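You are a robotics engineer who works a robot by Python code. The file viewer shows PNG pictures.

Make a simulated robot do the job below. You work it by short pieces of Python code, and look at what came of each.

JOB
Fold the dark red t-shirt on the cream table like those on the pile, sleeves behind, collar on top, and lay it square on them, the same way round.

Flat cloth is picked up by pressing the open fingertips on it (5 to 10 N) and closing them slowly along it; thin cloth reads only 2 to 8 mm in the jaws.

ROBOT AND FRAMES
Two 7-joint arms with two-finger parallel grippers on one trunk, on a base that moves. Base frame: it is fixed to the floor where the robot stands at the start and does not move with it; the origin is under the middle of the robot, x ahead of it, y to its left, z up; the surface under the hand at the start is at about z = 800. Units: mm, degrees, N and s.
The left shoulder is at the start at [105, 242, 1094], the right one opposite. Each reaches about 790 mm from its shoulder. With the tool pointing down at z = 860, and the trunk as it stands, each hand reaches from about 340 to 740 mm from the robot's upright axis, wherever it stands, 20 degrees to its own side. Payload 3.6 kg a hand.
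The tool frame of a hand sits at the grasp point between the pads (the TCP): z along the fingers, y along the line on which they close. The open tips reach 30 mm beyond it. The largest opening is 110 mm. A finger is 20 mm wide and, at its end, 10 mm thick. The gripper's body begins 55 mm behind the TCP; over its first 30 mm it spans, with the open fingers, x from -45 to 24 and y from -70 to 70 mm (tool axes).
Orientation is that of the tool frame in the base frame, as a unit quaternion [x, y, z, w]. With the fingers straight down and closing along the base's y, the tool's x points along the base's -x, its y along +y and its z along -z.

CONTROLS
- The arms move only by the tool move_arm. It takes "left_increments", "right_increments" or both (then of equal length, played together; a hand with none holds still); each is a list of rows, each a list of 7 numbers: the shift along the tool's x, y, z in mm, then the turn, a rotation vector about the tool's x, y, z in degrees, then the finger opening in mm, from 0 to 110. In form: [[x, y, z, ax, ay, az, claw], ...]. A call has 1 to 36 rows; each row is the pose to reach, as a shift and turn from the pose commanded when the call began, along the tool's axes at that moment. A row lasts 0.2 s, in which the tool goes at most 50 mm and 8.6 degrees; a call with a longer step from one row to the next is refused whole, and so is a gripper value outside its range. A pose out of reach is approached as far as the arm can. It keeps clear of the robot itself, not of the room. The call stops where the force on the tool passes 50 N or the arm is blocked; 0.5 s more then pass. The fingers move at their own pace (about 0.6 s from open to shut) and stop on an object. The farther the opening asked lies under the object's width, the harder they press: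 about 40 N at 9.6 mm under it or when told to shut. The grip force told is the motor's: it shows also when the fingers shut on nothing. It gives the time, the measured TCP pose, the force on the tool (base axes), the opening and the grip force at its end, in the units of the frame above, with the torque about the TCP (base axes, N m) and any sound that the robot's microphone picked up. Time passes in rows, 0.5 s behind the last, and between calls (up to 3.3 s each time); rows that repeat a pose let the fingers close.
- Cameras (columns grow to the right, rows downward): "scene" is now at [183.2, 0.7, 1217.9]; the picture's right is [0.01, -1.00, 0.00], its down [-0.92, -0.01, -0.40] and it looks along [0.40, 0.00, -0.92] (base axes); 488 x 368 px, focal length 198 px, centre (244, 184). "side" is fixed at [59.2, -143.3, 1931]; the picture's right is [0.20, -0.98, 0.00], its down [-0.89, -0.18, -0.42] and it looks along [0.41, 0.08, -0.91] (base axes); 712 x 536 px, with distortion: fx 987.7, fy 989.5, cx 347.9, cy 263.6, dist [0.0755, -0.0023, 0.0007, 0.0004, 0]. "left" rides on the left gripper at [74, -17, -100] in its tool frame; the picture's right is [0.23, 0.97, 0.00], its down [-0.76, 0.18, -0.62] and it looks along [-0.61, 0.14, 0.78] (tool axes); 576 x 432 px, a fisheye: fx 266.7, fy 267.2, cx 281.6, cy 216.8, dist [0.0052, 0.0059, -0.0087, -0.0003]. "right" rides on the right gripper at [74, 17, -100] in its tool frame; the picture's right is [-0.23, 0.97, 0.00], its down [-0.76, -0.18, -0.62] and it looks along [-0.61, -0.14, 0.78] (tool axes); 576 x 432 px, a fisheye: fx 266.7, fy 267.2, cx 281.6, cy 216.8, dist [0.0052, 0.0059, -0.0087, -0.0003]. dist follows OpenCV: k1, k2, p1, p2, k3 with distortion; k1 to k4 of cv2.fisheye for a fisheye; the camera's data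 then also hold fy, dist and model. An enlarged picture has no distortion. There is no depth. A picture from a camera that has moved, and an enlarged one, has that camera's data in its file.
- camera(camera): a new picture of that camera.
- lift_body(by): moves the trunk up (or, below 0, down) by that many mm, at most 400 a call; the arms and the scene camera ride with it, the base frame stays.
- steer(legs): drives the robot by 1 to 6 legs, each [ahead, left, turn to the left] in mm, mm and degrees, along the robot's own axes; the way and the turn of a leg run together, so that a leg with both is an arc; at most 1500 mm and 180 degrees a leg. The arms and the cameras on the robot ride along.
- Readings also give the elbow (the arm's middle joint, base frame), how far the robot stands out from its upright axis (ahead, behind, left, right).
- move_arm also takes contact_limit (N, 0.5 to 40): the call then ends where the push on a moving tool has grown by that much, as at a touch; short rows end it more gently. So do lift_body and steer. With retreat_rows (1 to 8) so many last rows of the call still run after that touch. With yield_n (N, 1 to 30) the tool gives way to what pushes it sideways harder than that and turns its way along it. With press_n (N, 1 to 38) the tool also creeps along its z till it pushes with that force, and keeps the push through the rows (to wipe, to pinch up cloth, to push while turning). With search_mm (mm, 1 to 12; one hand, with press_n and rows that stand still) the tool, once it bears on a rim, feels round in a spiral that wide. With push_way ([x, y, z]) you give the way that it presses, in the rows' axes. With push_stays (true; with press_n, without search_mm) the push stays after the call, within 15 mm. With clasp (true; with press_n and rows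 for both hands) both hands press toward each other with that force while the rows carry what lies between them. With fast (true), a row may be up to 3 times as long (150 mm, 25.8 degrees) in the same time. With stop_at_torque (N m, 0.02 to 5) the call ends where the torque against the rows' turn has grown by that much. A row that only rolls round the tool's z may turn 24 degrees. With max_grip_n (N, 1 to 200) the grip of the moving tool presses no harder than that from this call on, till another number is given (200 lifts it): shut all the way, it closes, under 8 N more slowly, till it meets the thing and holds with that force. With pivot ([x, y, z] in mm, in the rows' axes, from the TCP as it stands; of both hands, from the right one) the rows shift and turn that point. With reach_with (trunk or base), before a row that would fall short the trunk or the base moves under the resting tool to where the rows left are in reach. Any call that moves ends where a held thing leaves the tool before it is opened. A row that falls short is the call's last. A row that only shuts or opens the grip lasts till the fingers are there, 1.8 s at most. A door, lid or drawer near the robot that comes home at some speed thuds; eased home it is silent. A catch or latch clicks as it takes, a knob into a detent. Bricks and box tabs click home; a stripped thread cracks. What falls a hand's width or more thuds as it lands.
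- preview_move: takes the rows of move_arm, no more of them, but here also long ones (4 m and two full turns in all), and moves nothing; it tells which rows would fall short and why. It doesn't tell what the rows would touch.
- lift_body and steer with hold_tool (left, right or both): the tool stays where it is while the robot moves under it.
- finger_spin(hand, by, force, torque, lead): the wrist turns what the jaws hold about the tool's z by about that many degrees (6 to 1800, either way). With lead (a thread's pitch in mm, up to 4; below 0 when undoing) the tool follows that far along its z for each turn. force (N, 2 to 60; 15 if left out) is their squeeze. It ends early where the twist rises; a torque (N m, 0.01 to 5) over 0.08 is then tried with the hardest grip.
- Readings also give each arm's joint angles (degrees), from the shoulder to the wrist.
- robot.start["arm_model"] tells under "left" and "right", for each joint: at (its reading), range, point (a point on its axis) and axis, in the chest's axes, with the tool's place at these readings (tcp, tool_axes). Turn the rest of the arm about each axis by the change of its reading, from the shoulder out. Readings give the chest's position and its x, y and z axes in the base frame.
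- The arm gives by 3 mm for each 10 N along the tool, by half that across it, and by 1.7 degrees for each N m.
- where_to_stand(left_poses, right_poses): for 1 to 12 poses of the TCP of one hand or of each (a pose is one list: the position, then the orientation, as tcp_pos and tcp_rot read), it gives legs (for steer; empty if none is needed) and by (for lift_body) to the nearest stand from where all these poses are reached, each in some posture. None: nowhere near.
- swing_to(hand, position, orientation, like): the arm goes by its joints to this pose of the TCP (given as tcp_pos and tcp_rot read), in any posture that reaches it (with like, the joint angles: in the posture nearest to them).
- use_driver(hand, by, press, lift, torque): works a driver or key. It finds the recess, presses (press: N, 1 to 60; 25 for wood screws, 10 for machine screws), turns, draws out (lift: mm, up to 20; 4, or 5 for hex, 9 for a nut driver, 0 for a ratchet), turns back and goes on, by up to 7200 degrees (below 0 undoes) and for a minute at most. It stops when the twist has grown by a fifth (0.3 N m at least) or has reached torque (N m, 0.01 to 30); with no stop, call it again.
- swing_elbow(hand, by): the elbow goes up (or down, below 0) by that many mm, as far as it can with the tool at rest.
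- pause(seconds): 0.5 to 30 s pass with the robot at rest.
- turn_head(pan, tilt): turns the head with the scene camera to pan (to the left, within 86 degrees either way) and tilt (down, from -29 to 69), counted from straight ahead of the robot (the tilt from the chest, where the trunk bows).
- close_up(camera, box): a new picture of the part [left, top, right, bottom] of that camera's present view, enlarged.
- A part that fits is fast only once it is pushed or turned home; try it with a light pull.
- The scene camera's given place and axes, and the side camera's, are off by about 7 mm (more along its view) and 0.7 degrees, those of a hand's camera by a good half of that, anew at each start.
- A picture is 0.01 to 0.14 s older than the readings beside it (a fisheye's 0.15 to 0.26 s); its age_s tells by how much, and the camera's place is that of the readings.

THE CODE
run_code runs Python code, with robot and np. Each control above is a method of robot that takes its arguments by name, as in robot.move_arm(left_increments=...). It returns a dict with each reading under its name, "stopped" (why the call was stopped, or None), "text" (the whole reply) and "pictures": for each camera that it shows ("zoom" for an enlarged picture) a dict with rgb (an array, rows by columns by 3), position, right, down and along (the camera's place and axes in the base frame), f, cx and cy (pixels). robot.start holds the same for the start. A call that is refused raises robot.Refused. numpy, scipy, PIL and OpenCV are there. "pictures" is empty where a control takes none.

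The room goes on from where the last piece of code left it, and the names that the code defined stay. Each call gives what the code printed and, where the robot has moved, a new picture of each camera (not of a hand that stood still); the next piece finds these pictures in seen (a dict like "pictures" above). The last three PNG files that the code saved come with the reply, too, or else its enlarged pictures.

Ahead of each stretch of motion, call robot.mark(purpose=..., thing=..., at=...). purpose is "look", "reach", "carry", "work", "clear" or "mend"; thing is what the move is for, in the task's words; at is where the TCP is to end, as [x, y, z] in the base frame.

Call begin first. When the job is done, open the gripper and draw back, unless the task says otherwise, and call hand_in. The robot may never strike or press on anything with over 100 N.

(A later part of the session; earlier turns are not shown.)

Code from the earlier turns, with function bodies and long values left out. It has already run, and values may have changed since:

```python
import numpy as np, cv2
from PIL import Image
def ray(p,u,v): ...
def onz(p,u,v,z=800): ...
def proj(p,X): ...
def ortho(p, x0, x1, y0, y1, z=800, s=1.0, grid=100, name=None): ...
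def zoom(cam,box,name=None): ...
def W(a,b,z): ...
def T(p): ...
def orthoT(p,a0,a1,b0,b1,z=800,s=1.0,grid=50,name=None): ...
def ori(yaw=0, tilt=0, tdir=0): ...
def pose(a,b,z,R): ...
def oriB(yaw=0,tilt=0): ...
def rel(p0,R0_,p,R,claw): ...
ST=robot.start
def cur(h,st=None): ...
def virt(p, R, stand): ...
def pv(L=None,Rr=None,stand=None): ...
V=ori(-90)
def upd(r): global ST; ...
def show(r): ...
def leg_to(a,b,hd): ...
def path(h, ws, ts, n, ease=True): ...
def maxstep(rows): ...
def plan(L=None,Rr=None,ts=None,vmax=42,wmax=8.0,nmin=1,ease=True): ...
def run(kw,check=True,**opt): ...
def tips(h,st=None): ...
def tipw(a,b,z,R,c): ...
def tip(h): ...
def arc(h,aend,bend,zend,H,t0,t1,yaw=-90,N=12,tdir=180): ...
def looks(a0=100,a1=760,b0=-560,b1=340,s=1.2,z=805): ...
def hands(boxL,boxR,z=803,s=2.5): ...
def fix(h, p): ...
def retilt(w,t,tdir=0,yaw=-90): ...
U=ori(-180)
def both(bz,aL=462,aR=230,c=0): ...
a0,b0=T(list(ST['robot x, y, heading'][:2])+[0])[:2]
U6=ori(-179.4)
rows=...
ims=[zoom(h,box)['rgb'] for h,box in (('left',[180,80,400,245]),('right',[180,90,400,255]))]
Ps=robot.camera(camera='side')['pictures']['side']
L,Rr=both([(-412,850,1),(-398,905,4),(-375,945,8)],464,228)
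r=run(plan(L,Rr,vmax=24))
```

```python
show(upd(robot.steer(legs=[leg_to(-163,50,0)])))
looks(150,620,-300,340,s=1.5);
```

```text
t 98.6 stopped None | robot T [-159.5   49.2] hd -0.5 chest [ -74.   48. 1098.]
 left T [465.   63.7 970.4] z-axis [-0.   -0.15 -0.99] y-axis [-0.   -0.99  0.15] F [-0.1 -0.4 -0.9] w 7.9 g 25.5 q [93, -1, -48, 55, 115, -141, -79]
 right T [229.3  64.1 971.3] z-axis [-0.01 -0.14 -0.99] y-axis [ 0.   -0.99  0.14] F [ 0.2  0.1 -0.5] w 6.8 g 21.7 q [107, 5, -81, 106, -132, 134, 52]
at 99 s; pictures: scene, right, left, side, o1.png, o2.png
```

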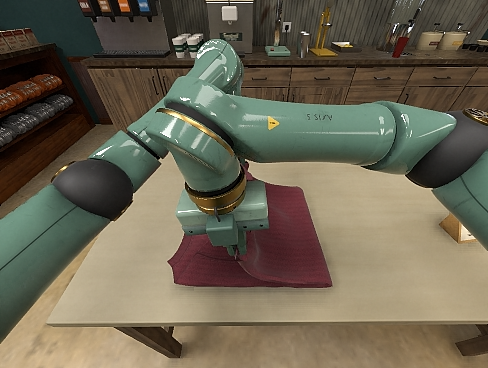

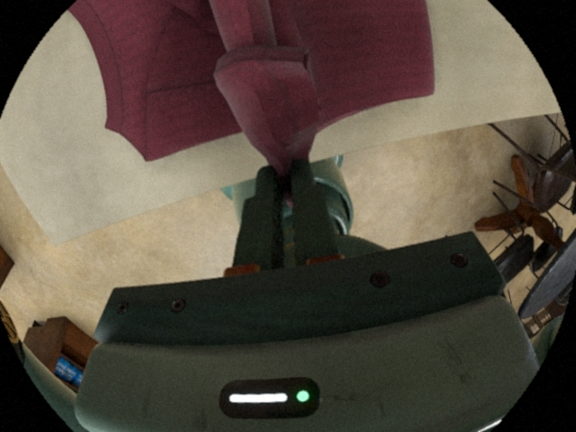

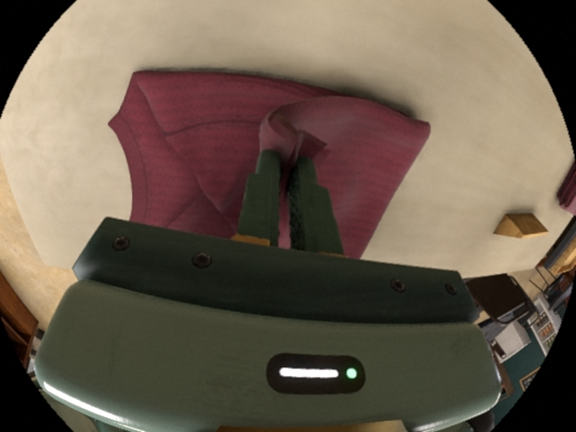

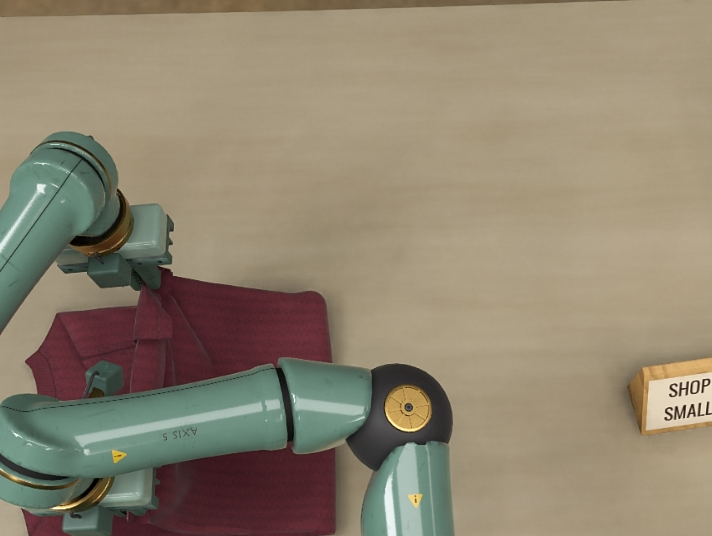

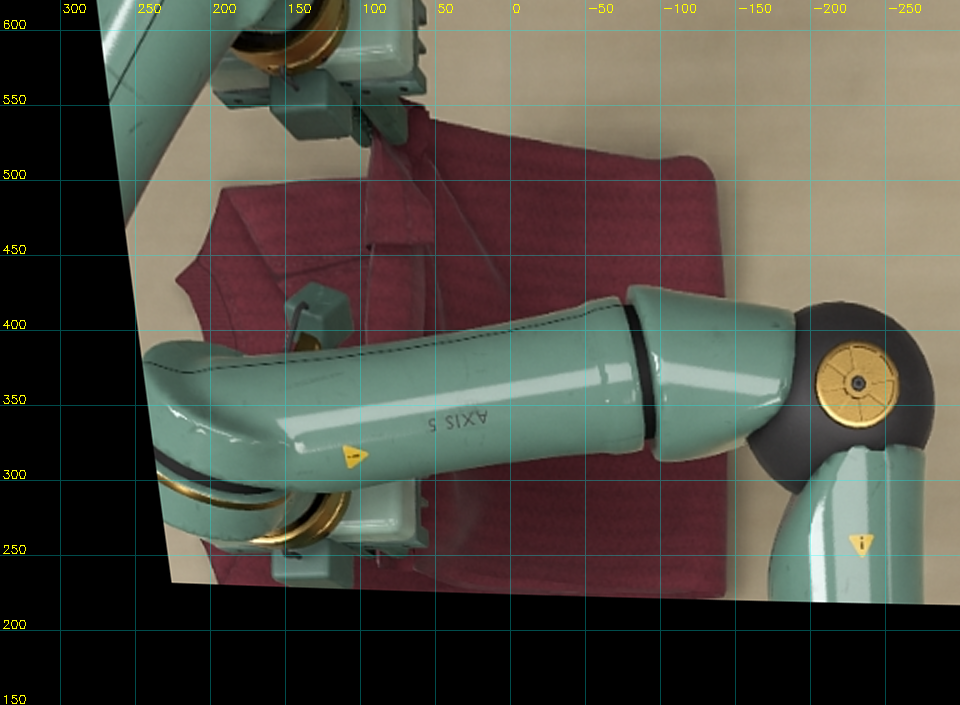

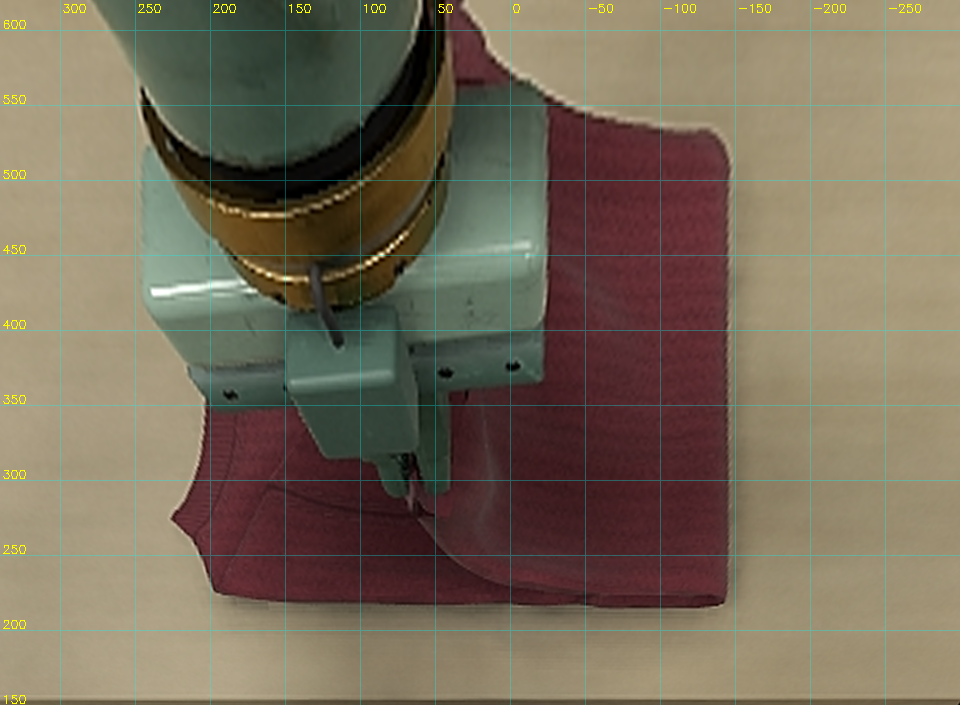

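```python
L,Rr=both([(102,905,16),(132,860,24),(144,827,30)],467,232)
r=run(plan(L,Rr,vmax=20))
looks(150,620,-300,340,s=1.5);
hands((370,590,50,300),(130,350,50,300),z=810);
```

```text
PREVIEW: right hand would fall short: row 11, 12 (row 11: joint 2, 5 at its end (1 is at the shoulder); short by 5.0 mm and 1.0 degrees; no clear posture reaches the last pose from here; it does with the base 71.0 mm ahead and 71.0 to the left; it does with the tool turned by [25.0, -13.0, 11.0] degrees about the base axes; with reach_with the robot looks for a place from which the rows are in reach)
Traceback (most recent call last):
  File "code34", line 3, in <module>
    r=run(plan(L,Rr,vmax=20))
  File "code11", line 31, in run
    print('PREVIEW:',t);raise Exception('not in reach')
                        ^^^^^^^^^^^^^^^^^^^^^^^^^^^^^^^
Exception: not in reach
at 99 s; pictures: scene, side
```

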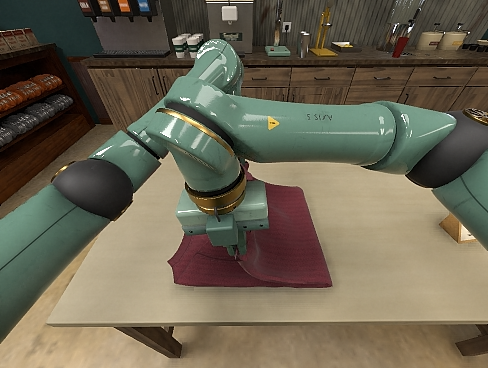

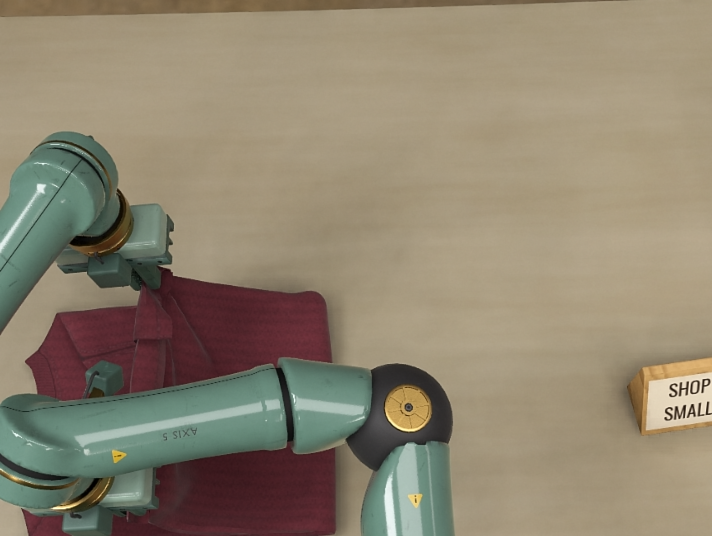

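```python
L,Rr=both([(102,905,13),(132,860,18),(144,826,21)],467,232)
L2,R2=both([(102,905,13),(132,860,18),(144,826,21),(148,824,17),(175,821,6),(208,821,-8),(200,870,-8)],467,232)
print(pv(L2,R2))
r=run(plan(L,Rr,vmax=20))
looks(150,620,-300,340,s=1.5);
hands((370,590,50,300),(130,350,50,300),z=810);
```

```text
every row is in reach
t 101.6 stopped None | robot T [-159.5   49.2] hd -0.5 chest [ -74.   48. 1098.]
 left T [467.  154.  854.9] z-axis [ 0.   -0.36 -0.93] y-axis [ 0.   -0.93  0.36] F [-0.  -1.1  0. ] w 7.6 g 26.1 q [71, 13, -36, 69, 102, -125, -101]
 right T [232.  154.7 854.5] z-axis [ 0.   -0.35 -0.94] y-axis [-0.   -0.94  0.35] F [ 0.1 -0.7 -0.1] w 6.8 g 21.0 q [101, -19, -98, 76, -135, 129, 49]
 >> ["left joints allow a turn about the tool's z of: [70.0, -280.0]", "right joints allow a turn about the tool's z of: [140.0, -80.0]"]
at 105 s; pictures: scene, right, left, side, o1.png, o2.png, h1.png
```

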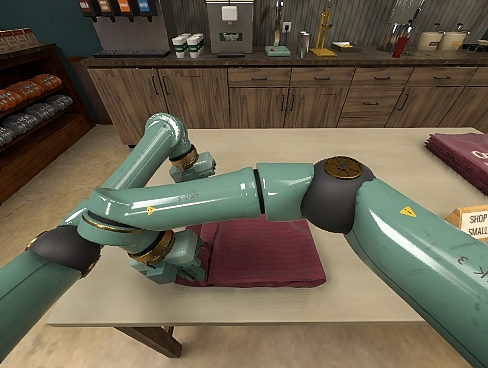

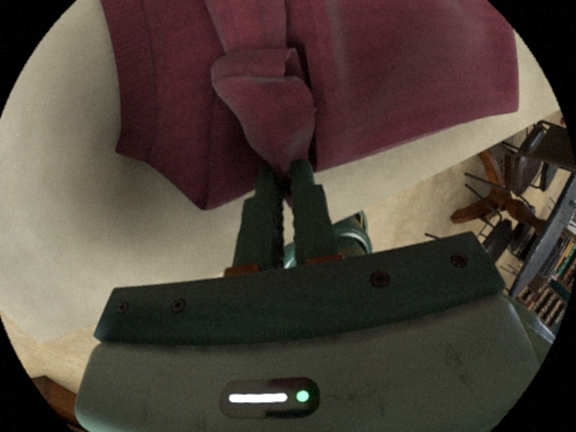

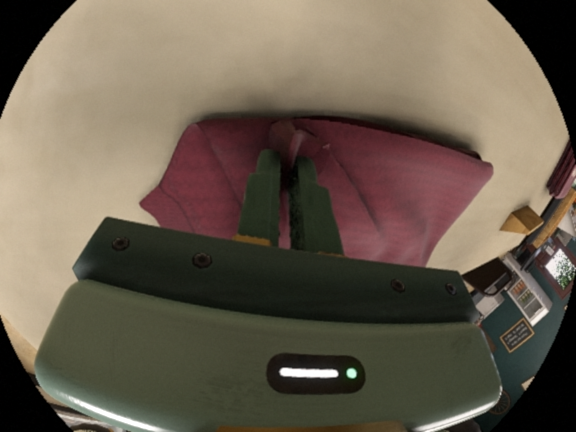

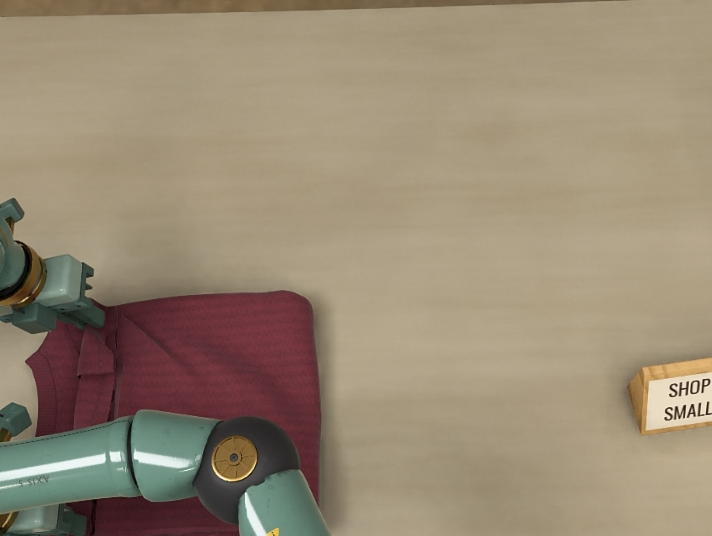

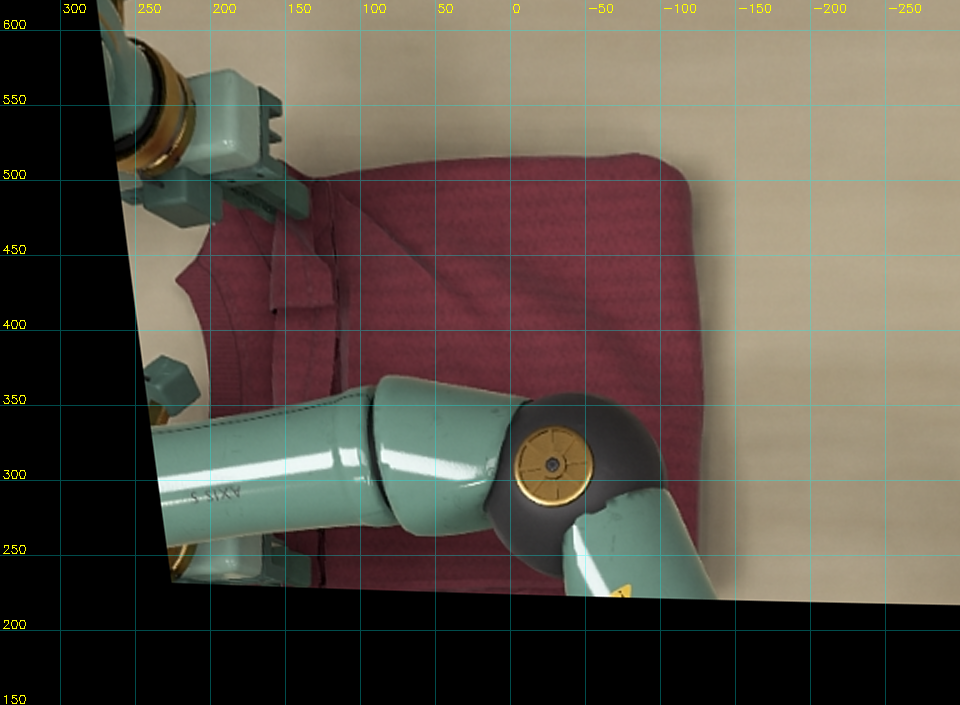

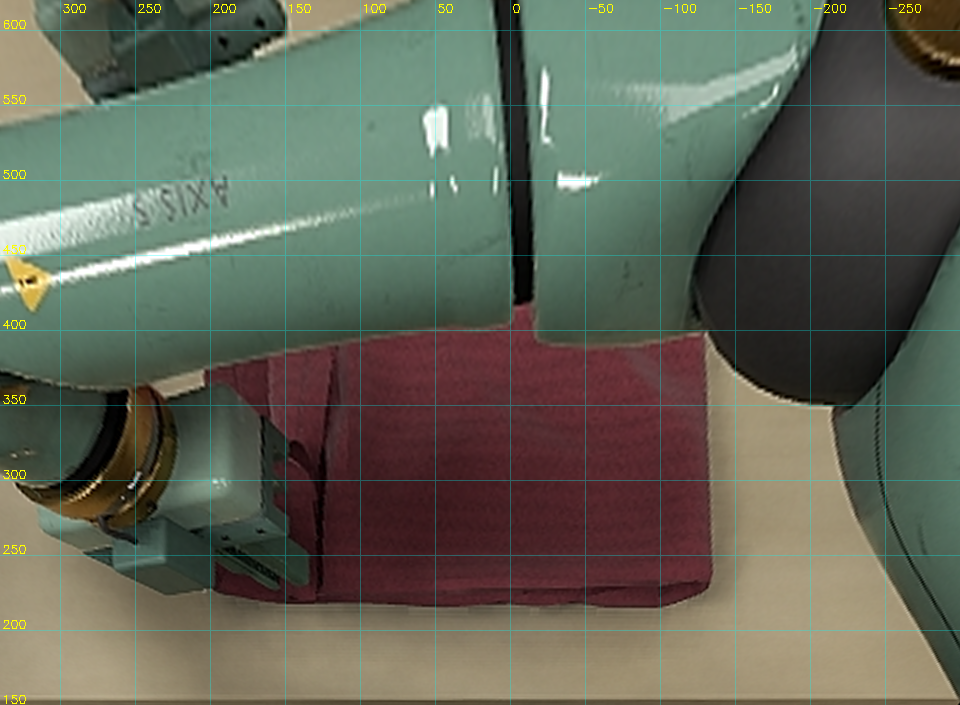

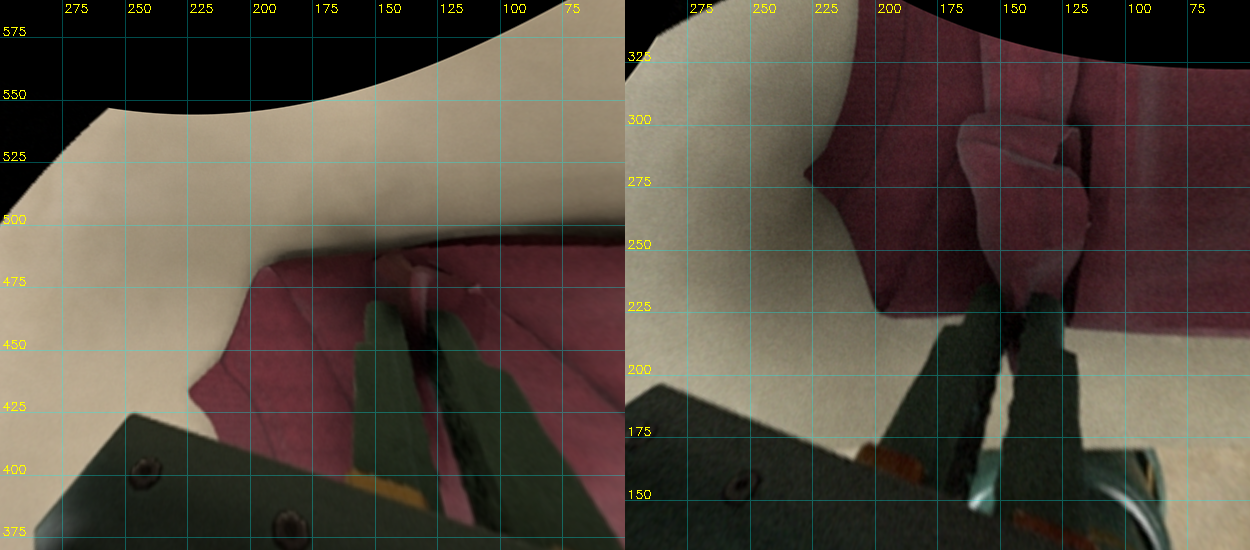

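```python
robot.mark(purpose='clear',thing='hem of the t-shirt',at=list(W(467,200,900)))
def both2(bzc,aL,aR):
    return [tipw(aL,b,z,ori(-180,t,-90),c) for b,z,t,c in bzc],[tipw(aR,b,z,ori(-180,t,-90),c) for b,z,t,c in bzc]
L,Rr=both2([(147,824,16,24),(172,820,6,26),(198,819,-4,26),(224,820,-12,26),(212,872,-8,36)],467,233)
r=run(plan(L,Rr,ts=[0.2,0.4,0.6,0.8,1],nmin=16,ease=False))
looks(150,620,-300,340,s=1.5);
hands((330,590,50,300),(130,390,50,300),z=812);
```

```text
t 109.7 stopped None | robot T [-159.5   49.2] hd -0.5 chest [ -74.   48. 1098.]
 left T [466.7 208.3 900.4] z-axis [ 0.    0.14 -0.99] y-axis [-0.01 -0.99 -0.14] F [-0.3 -0.   0.1] w 35.6 g 0.1 q [89, 17, -62, 68, 117, -143, -82]
 right T [232.6 207.5 901.3] z-axis [-0.    0.14 -0.99] y-axis [-0.   -0.99 -0.14] F [ 0.   0.5 -0.1] w 36.4 g 0.2 q [94, -11, -82, 88, -137, 112, 61]
 >> ["left joints allow a turn about the tool's z of: [100.0, -290.0]", "right joints allow a turn about the tool's z of: [120.0, -240.0]"]
at 110 s; pictures: scene, right, left, side, o1.png, o2.png, h1.png
```

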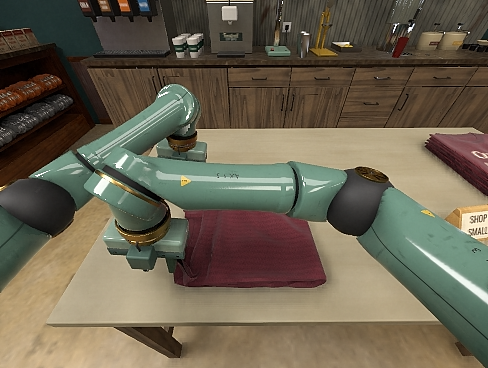

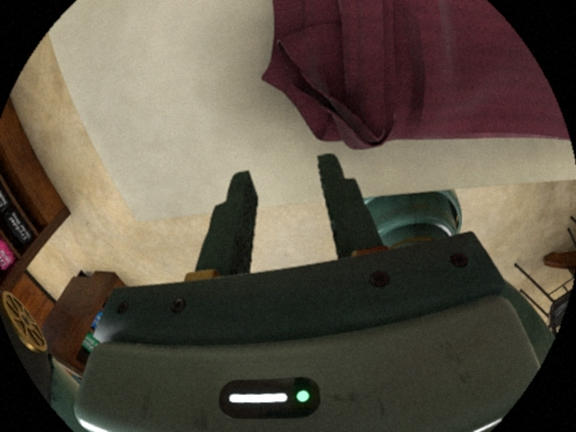

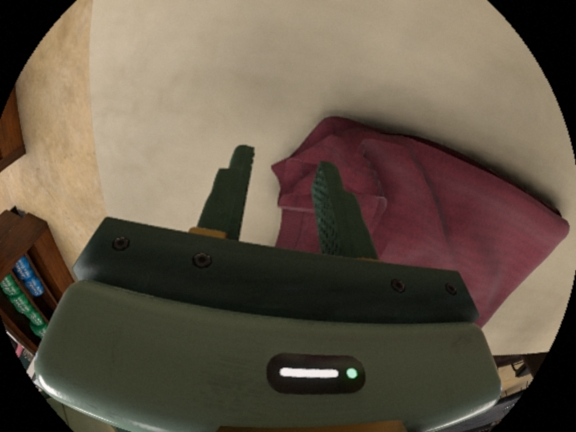

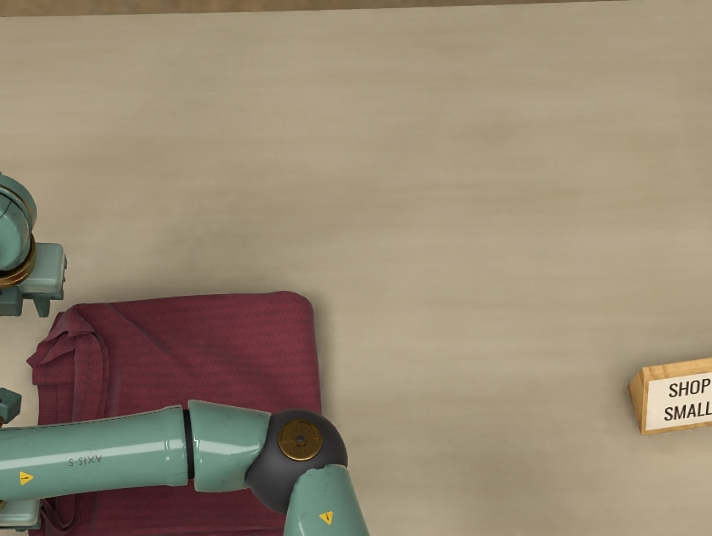

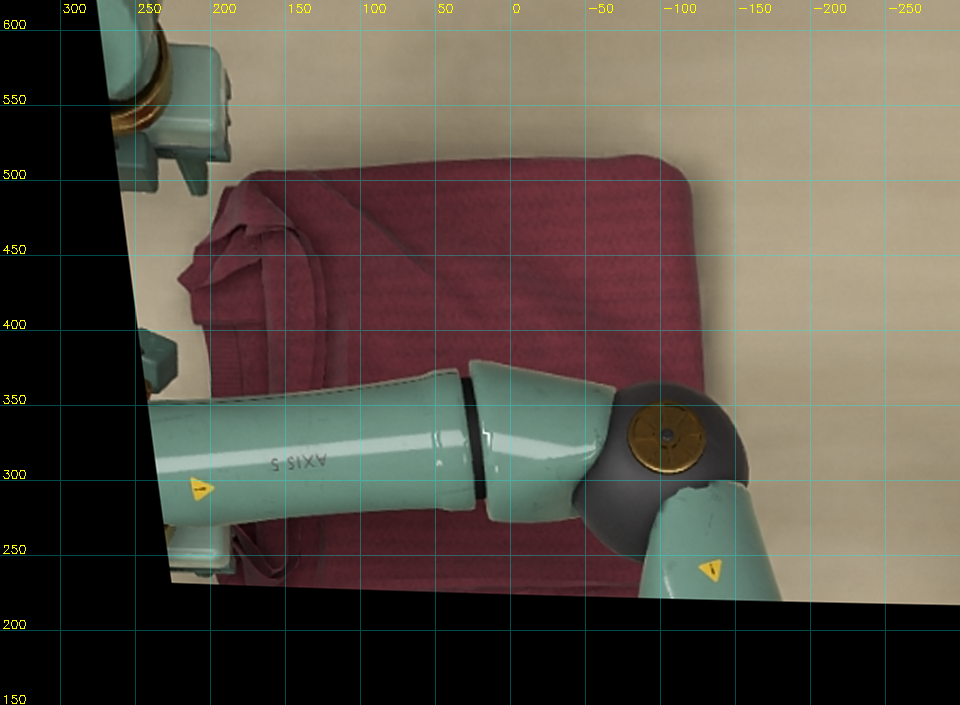

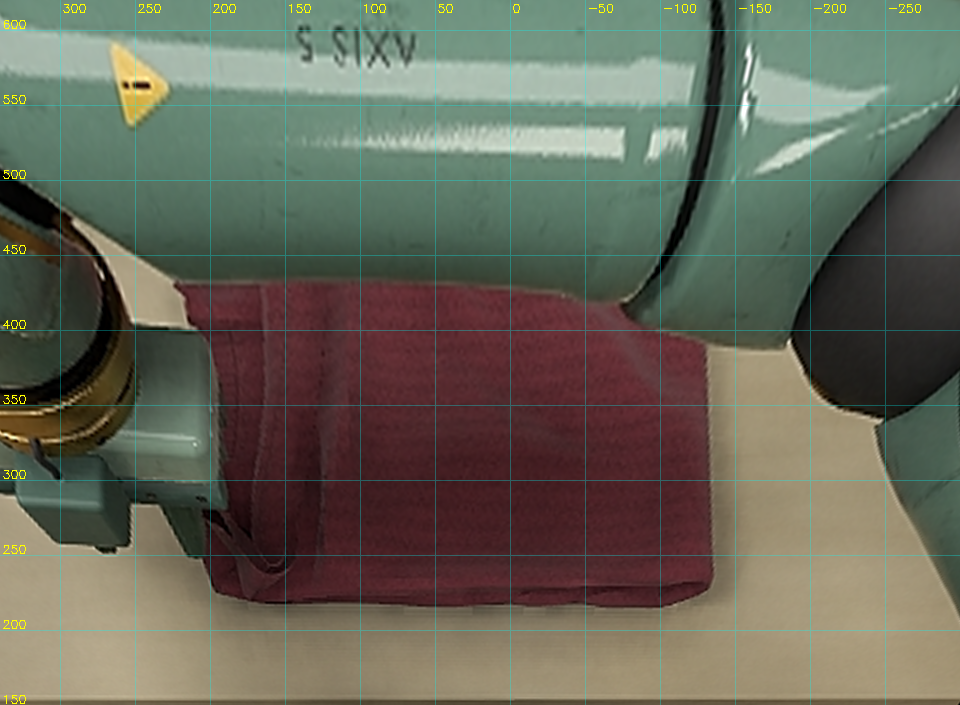

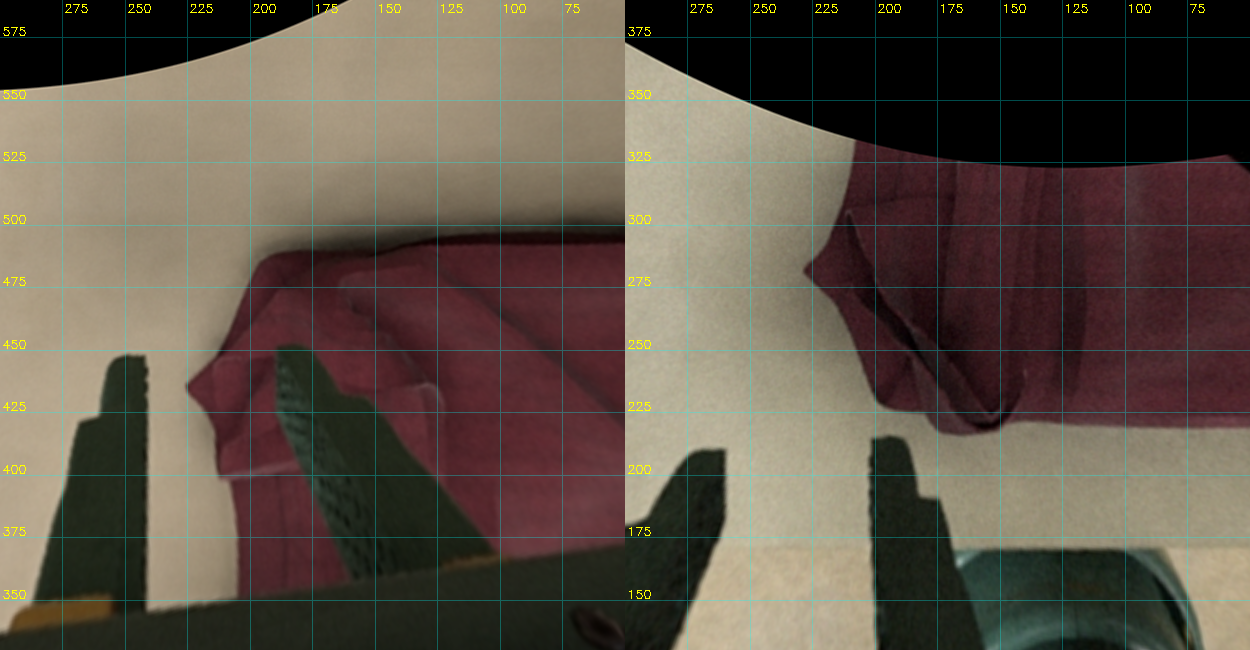

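```python
robot.mark(purpose='mend',thing='turned-back hem of the t-shirt',at=list(W(352,215,848)))
L=[tipw(430,170,880,ori(-150),70),tipw(354,106,850,V,108),tipw(352,104,817,V,108)]
Rr=[tipw(232,70,885,ori(-180,-4,-90),46),tipw(232,-70,885,U,56),tipw(232,-90,885,U,56)]
r=run(plan(L,Rr,ts=[0.33,0.82,1]))
looks(150,620,-300,340,s=1.5);
```

```text
t 114.2 stopped None | robot T [-159.5   49.2] hd -0.5 chest [ -74.   47. 1098.]
 left T [353.2 103.4 848.6] z-axis [-0. -0. -1.] y-axis [ 1.  0. -0.] F [-0.  -0.2  0. ] w 106.6 g 0.1 q [92, 21, -84, 94, 116, -113, 20]
 right T [233.2 -89.5 917. ] z-axis [ 0.01 -0.01 -1.  ] y-axis [ 0.   -1.    0.01] F [ 0.   0.1 -0.2] w 55.4 g 0.1 q [99, 40, -82, 130, -130, 119, 49]
 >> ["left joints allow a turn about the tool's z of: [210.0, -190.0]", "right joints allow a turn about the tool's z of: [150.0, -230.0]"]
at 116 s; pictures: scene, right, left, side, o1.png, o2.png
```

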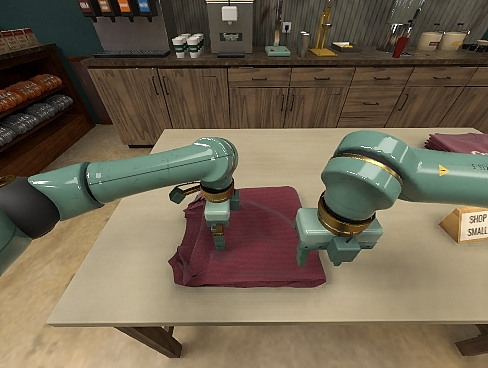

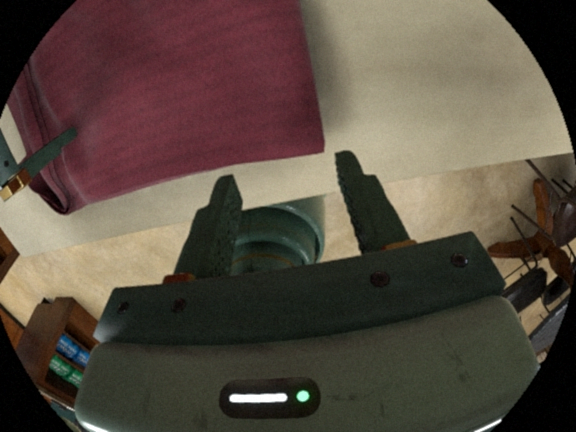

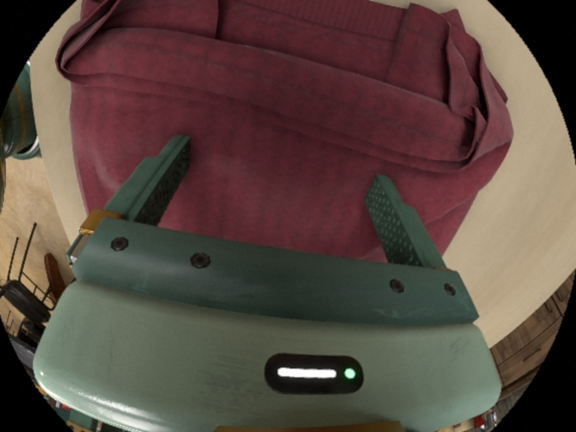

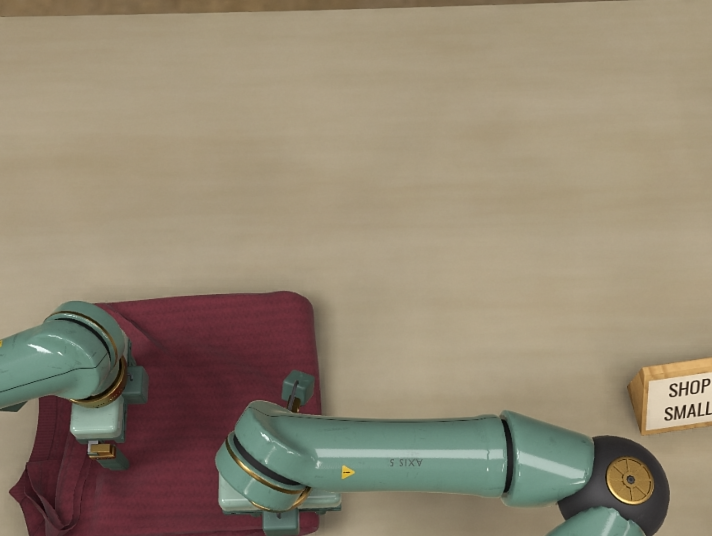

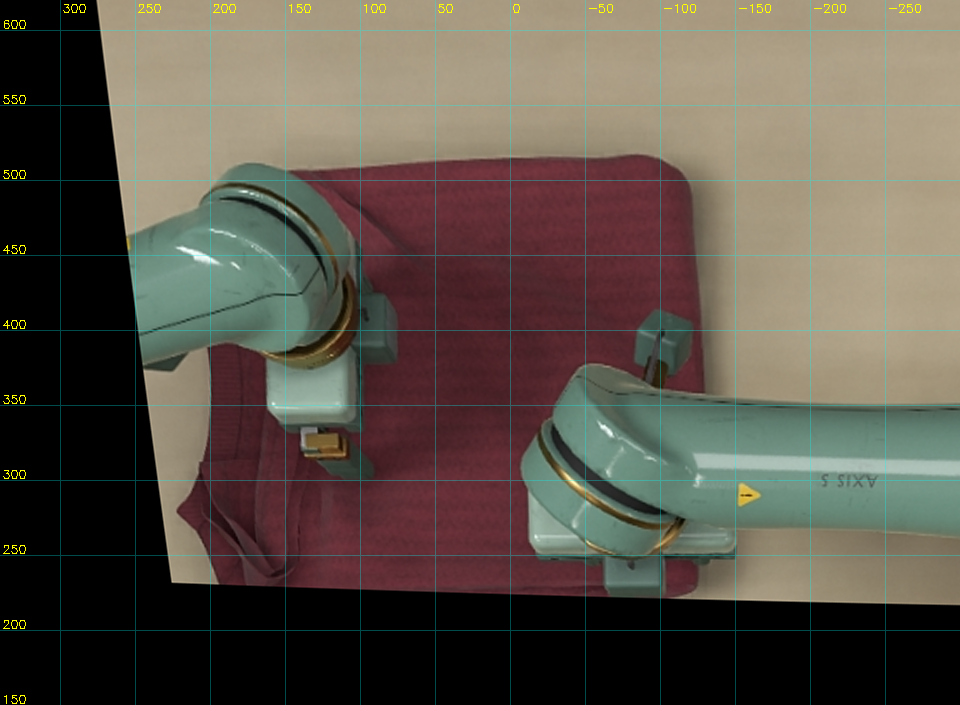

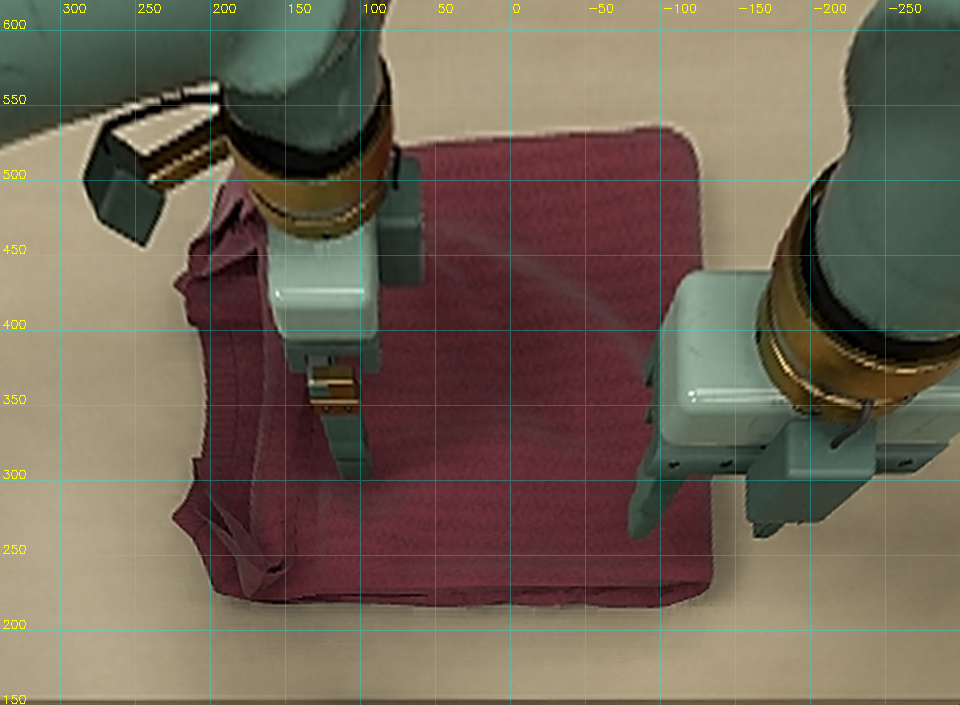

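```python
L=[tipw(353,160,817,V,108),tipw(353,212,817,V,108),tipw(365,215,870,V,100)]
r=run(plan(L,ts=[0.4,0.78,1],nmin=14,ease=False))
looks(150,620,-300,340,s=1.5);
zoom('scene',[150,180,340,300],'z1.png');
```

```text
t 122.5 stopped None | robot T [-159.5   49.2] hd -0.5 chest [ -74.   47. 1098.]
 left T [364.  214.7 900.1] z-axis [-0.  0. -1.] y-axis [ 1.  0. -0.] F [ 0.   0.  -0.1] w 99.4 g 0.1 q [97, 38, -82, 102, 125, -117, 12]
 right T [233.1 -89.4 916.9] z-axis [ 0.01 -0.01 -1.  ] y-axis [ 0.   -1.    0.01] F [ 0.3  0.2 -0.2] w 55.4 g 0.0 q [99, 40, -82, 130, -130, 119, 49]
 >> ["left joints allow a turn about the tool's z of: [210.0, -190.0]"]
at 122 s; pictures: scene, left, side, o1.png, o2.png, z1.png
```

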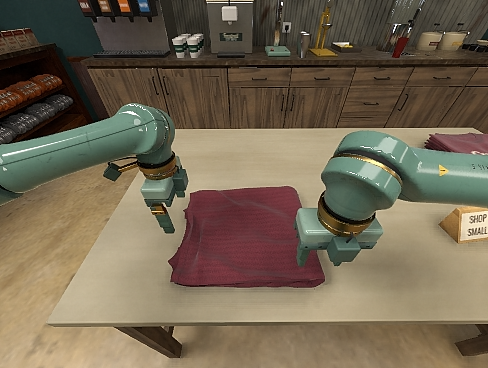

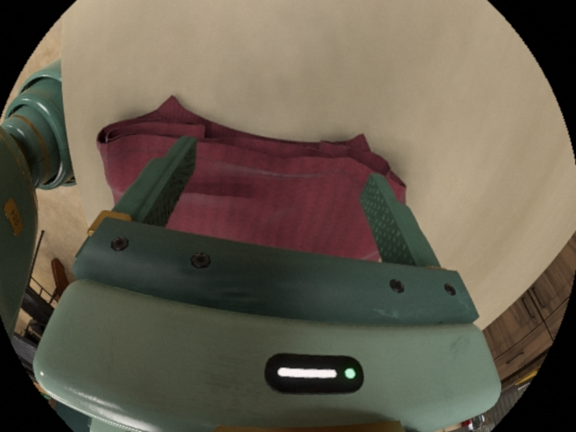

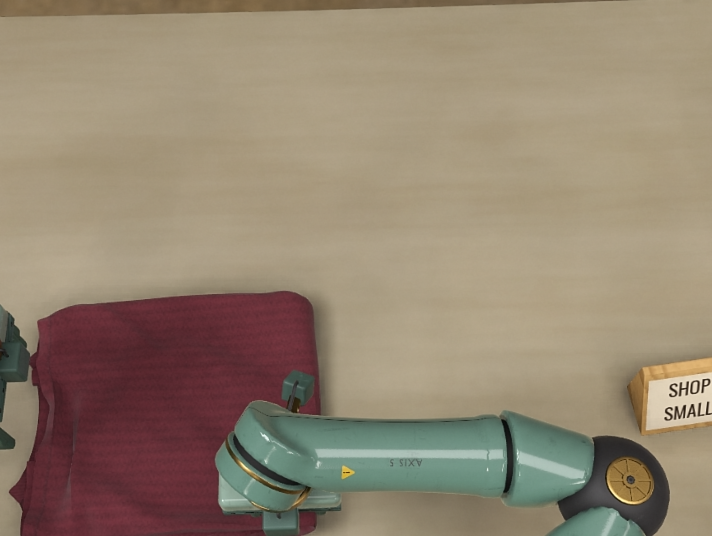

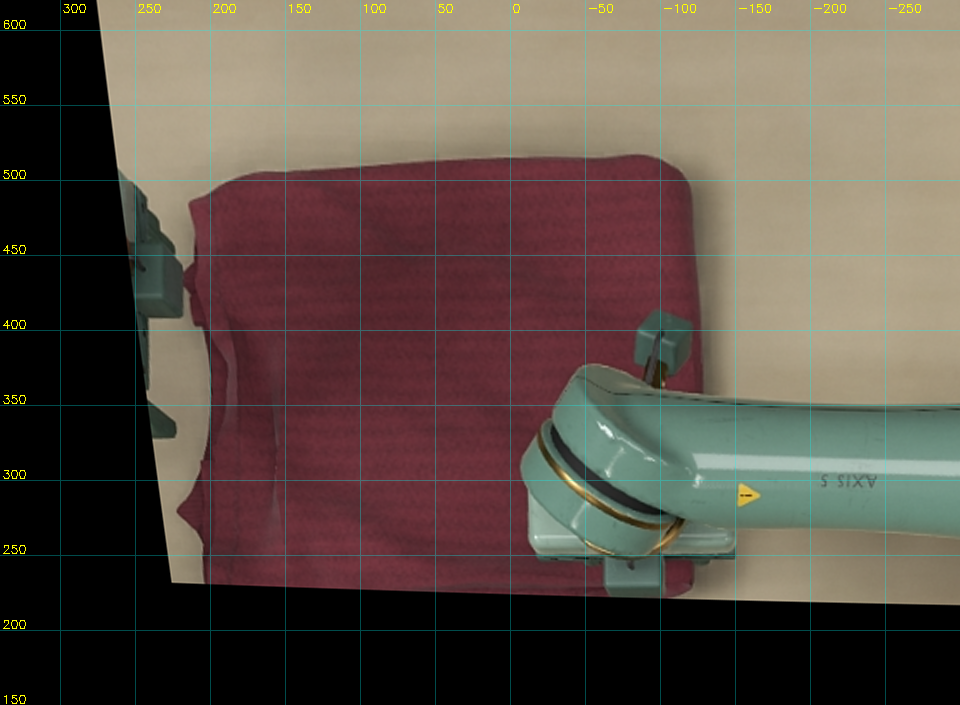

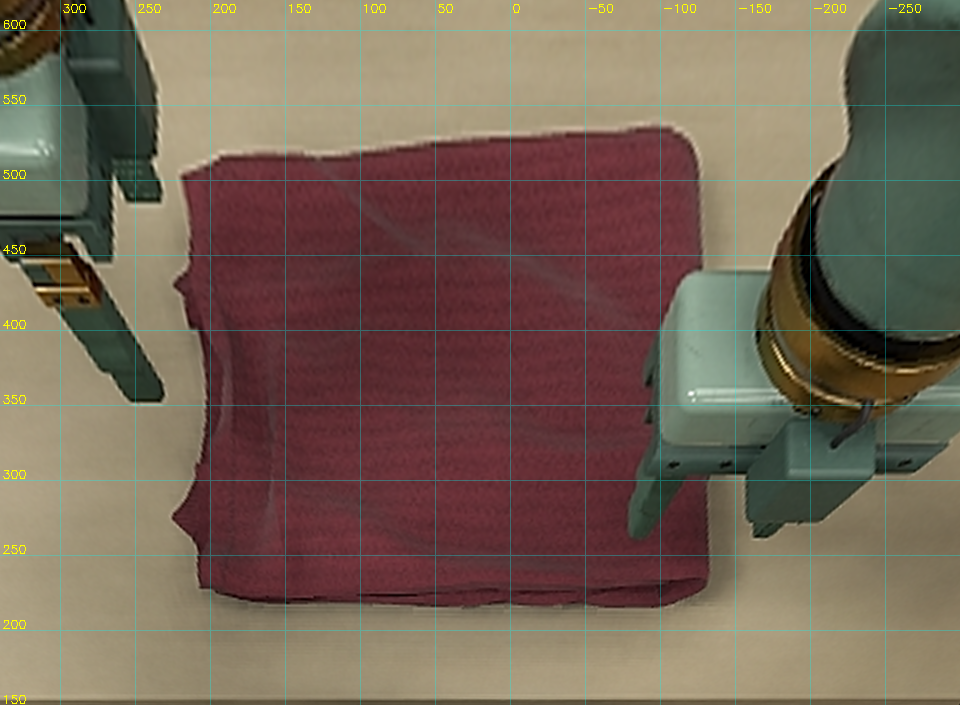

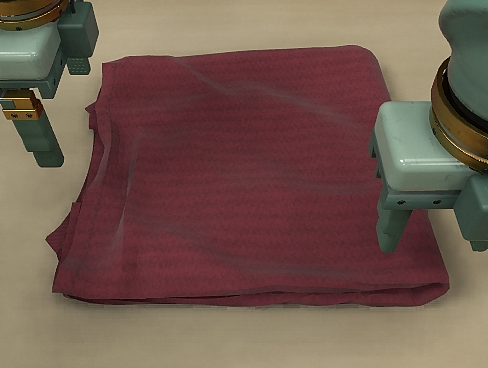

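```python
def pair(ca,cb,z,rot,tilt,c=0,half=110,yl=-180,yr=-180):
    # tips of both hands about a centre; rot = turn of the pair (0: left hand far, 90: side by side); tilt toward the collar-half side
    d=np.array([np.cos(np.radians(rot)),np.sin(np.radians(rot))])*half
    return (tipw(ca+d[0],cb+d[1],z,ori(yl+rot,tilt,-90+rot),c),tipw(ca-d[0],cb-d[1],z,ori(yr+rot,tilt,-90+rot),c))
def seq(ps,**k):
    w=[pair(*p,**k) for p in ps];return [x[0] for x in w],[x[1] for x in w]
for sa,sb in ((-75,-90),(-100,-90)):
  for tl in (50,70):
    ps=[(358,-110,870,0,-9),(358,-110,808,0,-9),(358,-80,900,0,-5),(358,-40,1050,0,5),(358,-20,1170,0,15),(380,-30,1220,25,25),(420,-60,1235,60,40),(480,sb,1235,90,tl)]
    # laying, expressed for a stand at a=-45
    off=sa+45
    ps+=[(650+off,sb,1235,90,tl+10),(840+off,sb,1215,90,tl+15),(760+off,sb,1140,90,tl+10),(620+off,sb,1000,90,tl),(485+off,sb,868,90,50),(440+off,sb,868,90,40)]
    print(sa,sb,tl,pv(*seq(ps),(sa,sb,0)))
```

```text
-75 -90 50 left hand would fall short: row 10 (row 10: the arm is stretched; short by 37.0 mm and 1.0 degrees; another posture of the arm reaches the last pose; with reach_with the robot looks for a place from which the rows are in reach)
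right hand would fall short: row 10, 11 (row 10: the arm is stretched; short by 38.0 mm and 1.0 degrees; another posture of the arm reaches the last pose; with reach_with the robot looks for a place from which the rows are in reach)
-75 -90 70 right hand would fall short: row 12 (row 12: joint 3, 5 at its end (1 is at the shoulder); short by 26.0 mm and 1.0 degrees; another posture of the arm reaches the last pose; with reach_with the robot looks for a place from which the rows are in reach)
-100 -90 50 left hand would fall short: row 10 (row 10: the arm is stretched; short by 37.0 mm and 1.0 degrees; another posture of the arm reaches the last pose; with reach_with the robot looks for a place from which the rows are in reach)
right hand would fall short: row 10, 11 (row 10: the arm is stretched; short by 38.0 mm and 1.0 degrees; another posture of the arm reaches the last pose; with reach_with the robot looks for a place from which the rows are in reach)
-100 -90 70 right hand would fall short: row 12 (row 12: joint 3, 5 at its end (1 is at the shoulder); short by 26.0 mm and 1.0 degrees; another posture of the arm reaches the last pose; with reach_with the robot looks for a place from which the rows are in reach)
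at 122 s; pictures: scene, side
```

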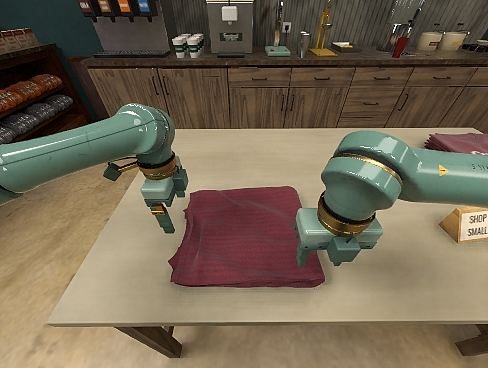

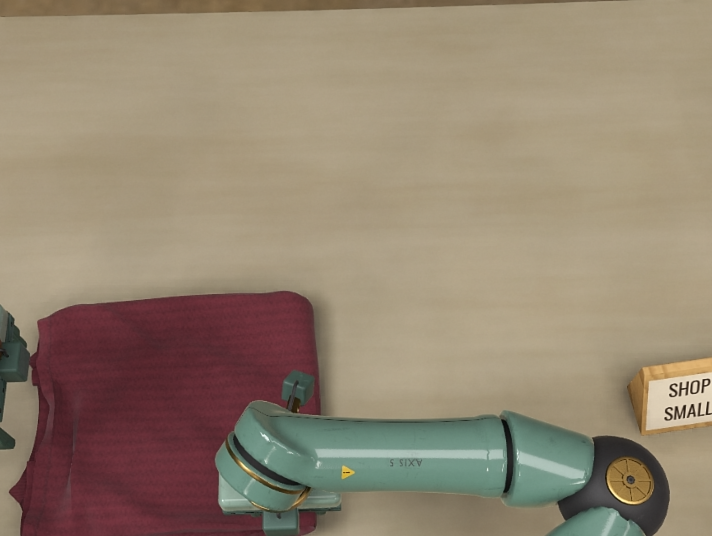

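```python
sa,sb=-85,-90
pre=[(358,-110,870,0,-9),(358,-110,808,0,-9),(358,-80,900,0,-5),(358,-40,1050,0,5),(358,-20,1170,0,15),(380,-30,1220,25,25),(420,-60,1235,60,35),(480,sb,1235,90,45)]
for fa in (-10,-45,-80):
  for tf,tm,te in ((65,45,35),(65,45,45),(75,55,45),(75,55,55),(85,60,50)):
    off=sa-fa
    ps=pre+[(650+off,sb,1235,90,(45+tf)/2),(835+off,sb,1205,90,tf),(770+off,sb,1150,90,(2*tf+tm)/3),(700+off,sb,1080,90,(tf+2*tm)/3),(620+off,sb,1000,90,tm),(550+off,sb,925,90,(tm+te)/2),(485+off,sb,868,90,te),(440+off,sb,868,90,te-12)]
    t=pv(*seq(ps),(sa,sb,0))
    print(fa,tf,tm,te,' | '.join(l.split('; another')[0].split('; no clear')[0].split('; the last')[0] for l in t.split('\n')))
```

```text
-10 65 45 35 every row is in reach
-10 65 45 45 every row is in reach
-10 75 55 45 every row is in reach
-10 75 55 55 right hand would fall short: row 15 (row 15: joint 3, 5 at its end (1 is at the shoulder); short by 55.0 mm and 0.0 degrees
-10 85 60 50 every row is in reach
-45 65 45 35 left hand would fall short: row 10 (row 10: the arm is stretched; short by 31.0 mm and 2.0 degrees | right hand would fall short: row 10 (row 10: the arm is stretched; short by 32.0 mm and 2.0 degrees
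-45 65 45 45 left hand would fall short: row 10 (row 10: the arm is stretched; short by 31.0 mm and 2.0 degrees | right hand would fall short: row 10 (row 10: the arm is stretched; short by 32.0 mm and 2.0 degrees
-45 75 55 45 every row is in reach
-45 75 55 55 right hand would fall short: row 15 (row 15: joint 3, 5 at its end (1 is at the shoulder); short by 44.0 mm and 0.0 degrees
-45 85 60 50 every row is in reach
-80 65 45 35 left hand would fall short: row 10, 11 (row 10: the arm is stretched; short by 76.0 mm and 5.0 degrees | right hand would fall short: row 10, 11 (row 10: the arm is stretched; short by 78.0 mm and 5.0 degrees
-80 65 45 45 left hand would fall short: row 10, 11 (row 10: the arm is stretched; short by 76.0 mm and 5.0 degrees | right hand would fall short: row 10, 11 (row 10: the arm is stretched; short by 78.0 mm and 5.0 degrees
-80 75 55 45 left hand would fall short: row 10 (row 10: the arm is stretched; short by 44.0 mm and 3.0 degrees | right hand would fall short: row 10 (row 10: the arm is stretched; short by 45.0 mm and 4.0 degrees
-80 75 55 55 left hand would fall short: row 10 (row 10: the arm is stretched; short by 44.0 mm and 3.0 degrees | right hand would fall short: row 10, 15 (row 10: the arm is stretched; short by 45.0 mm and 4.0 degrees
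-80 85 60 50 left hand would fall short: row 10 (row 10: the arm is stretched; short by 21.0 mm and 2.0 degrees | right hand would fall short: row 10 (row 10: the arm is stretched; short by 22.0 mm and 2.0 degrees
at 122 s; pictures: scene, side
```

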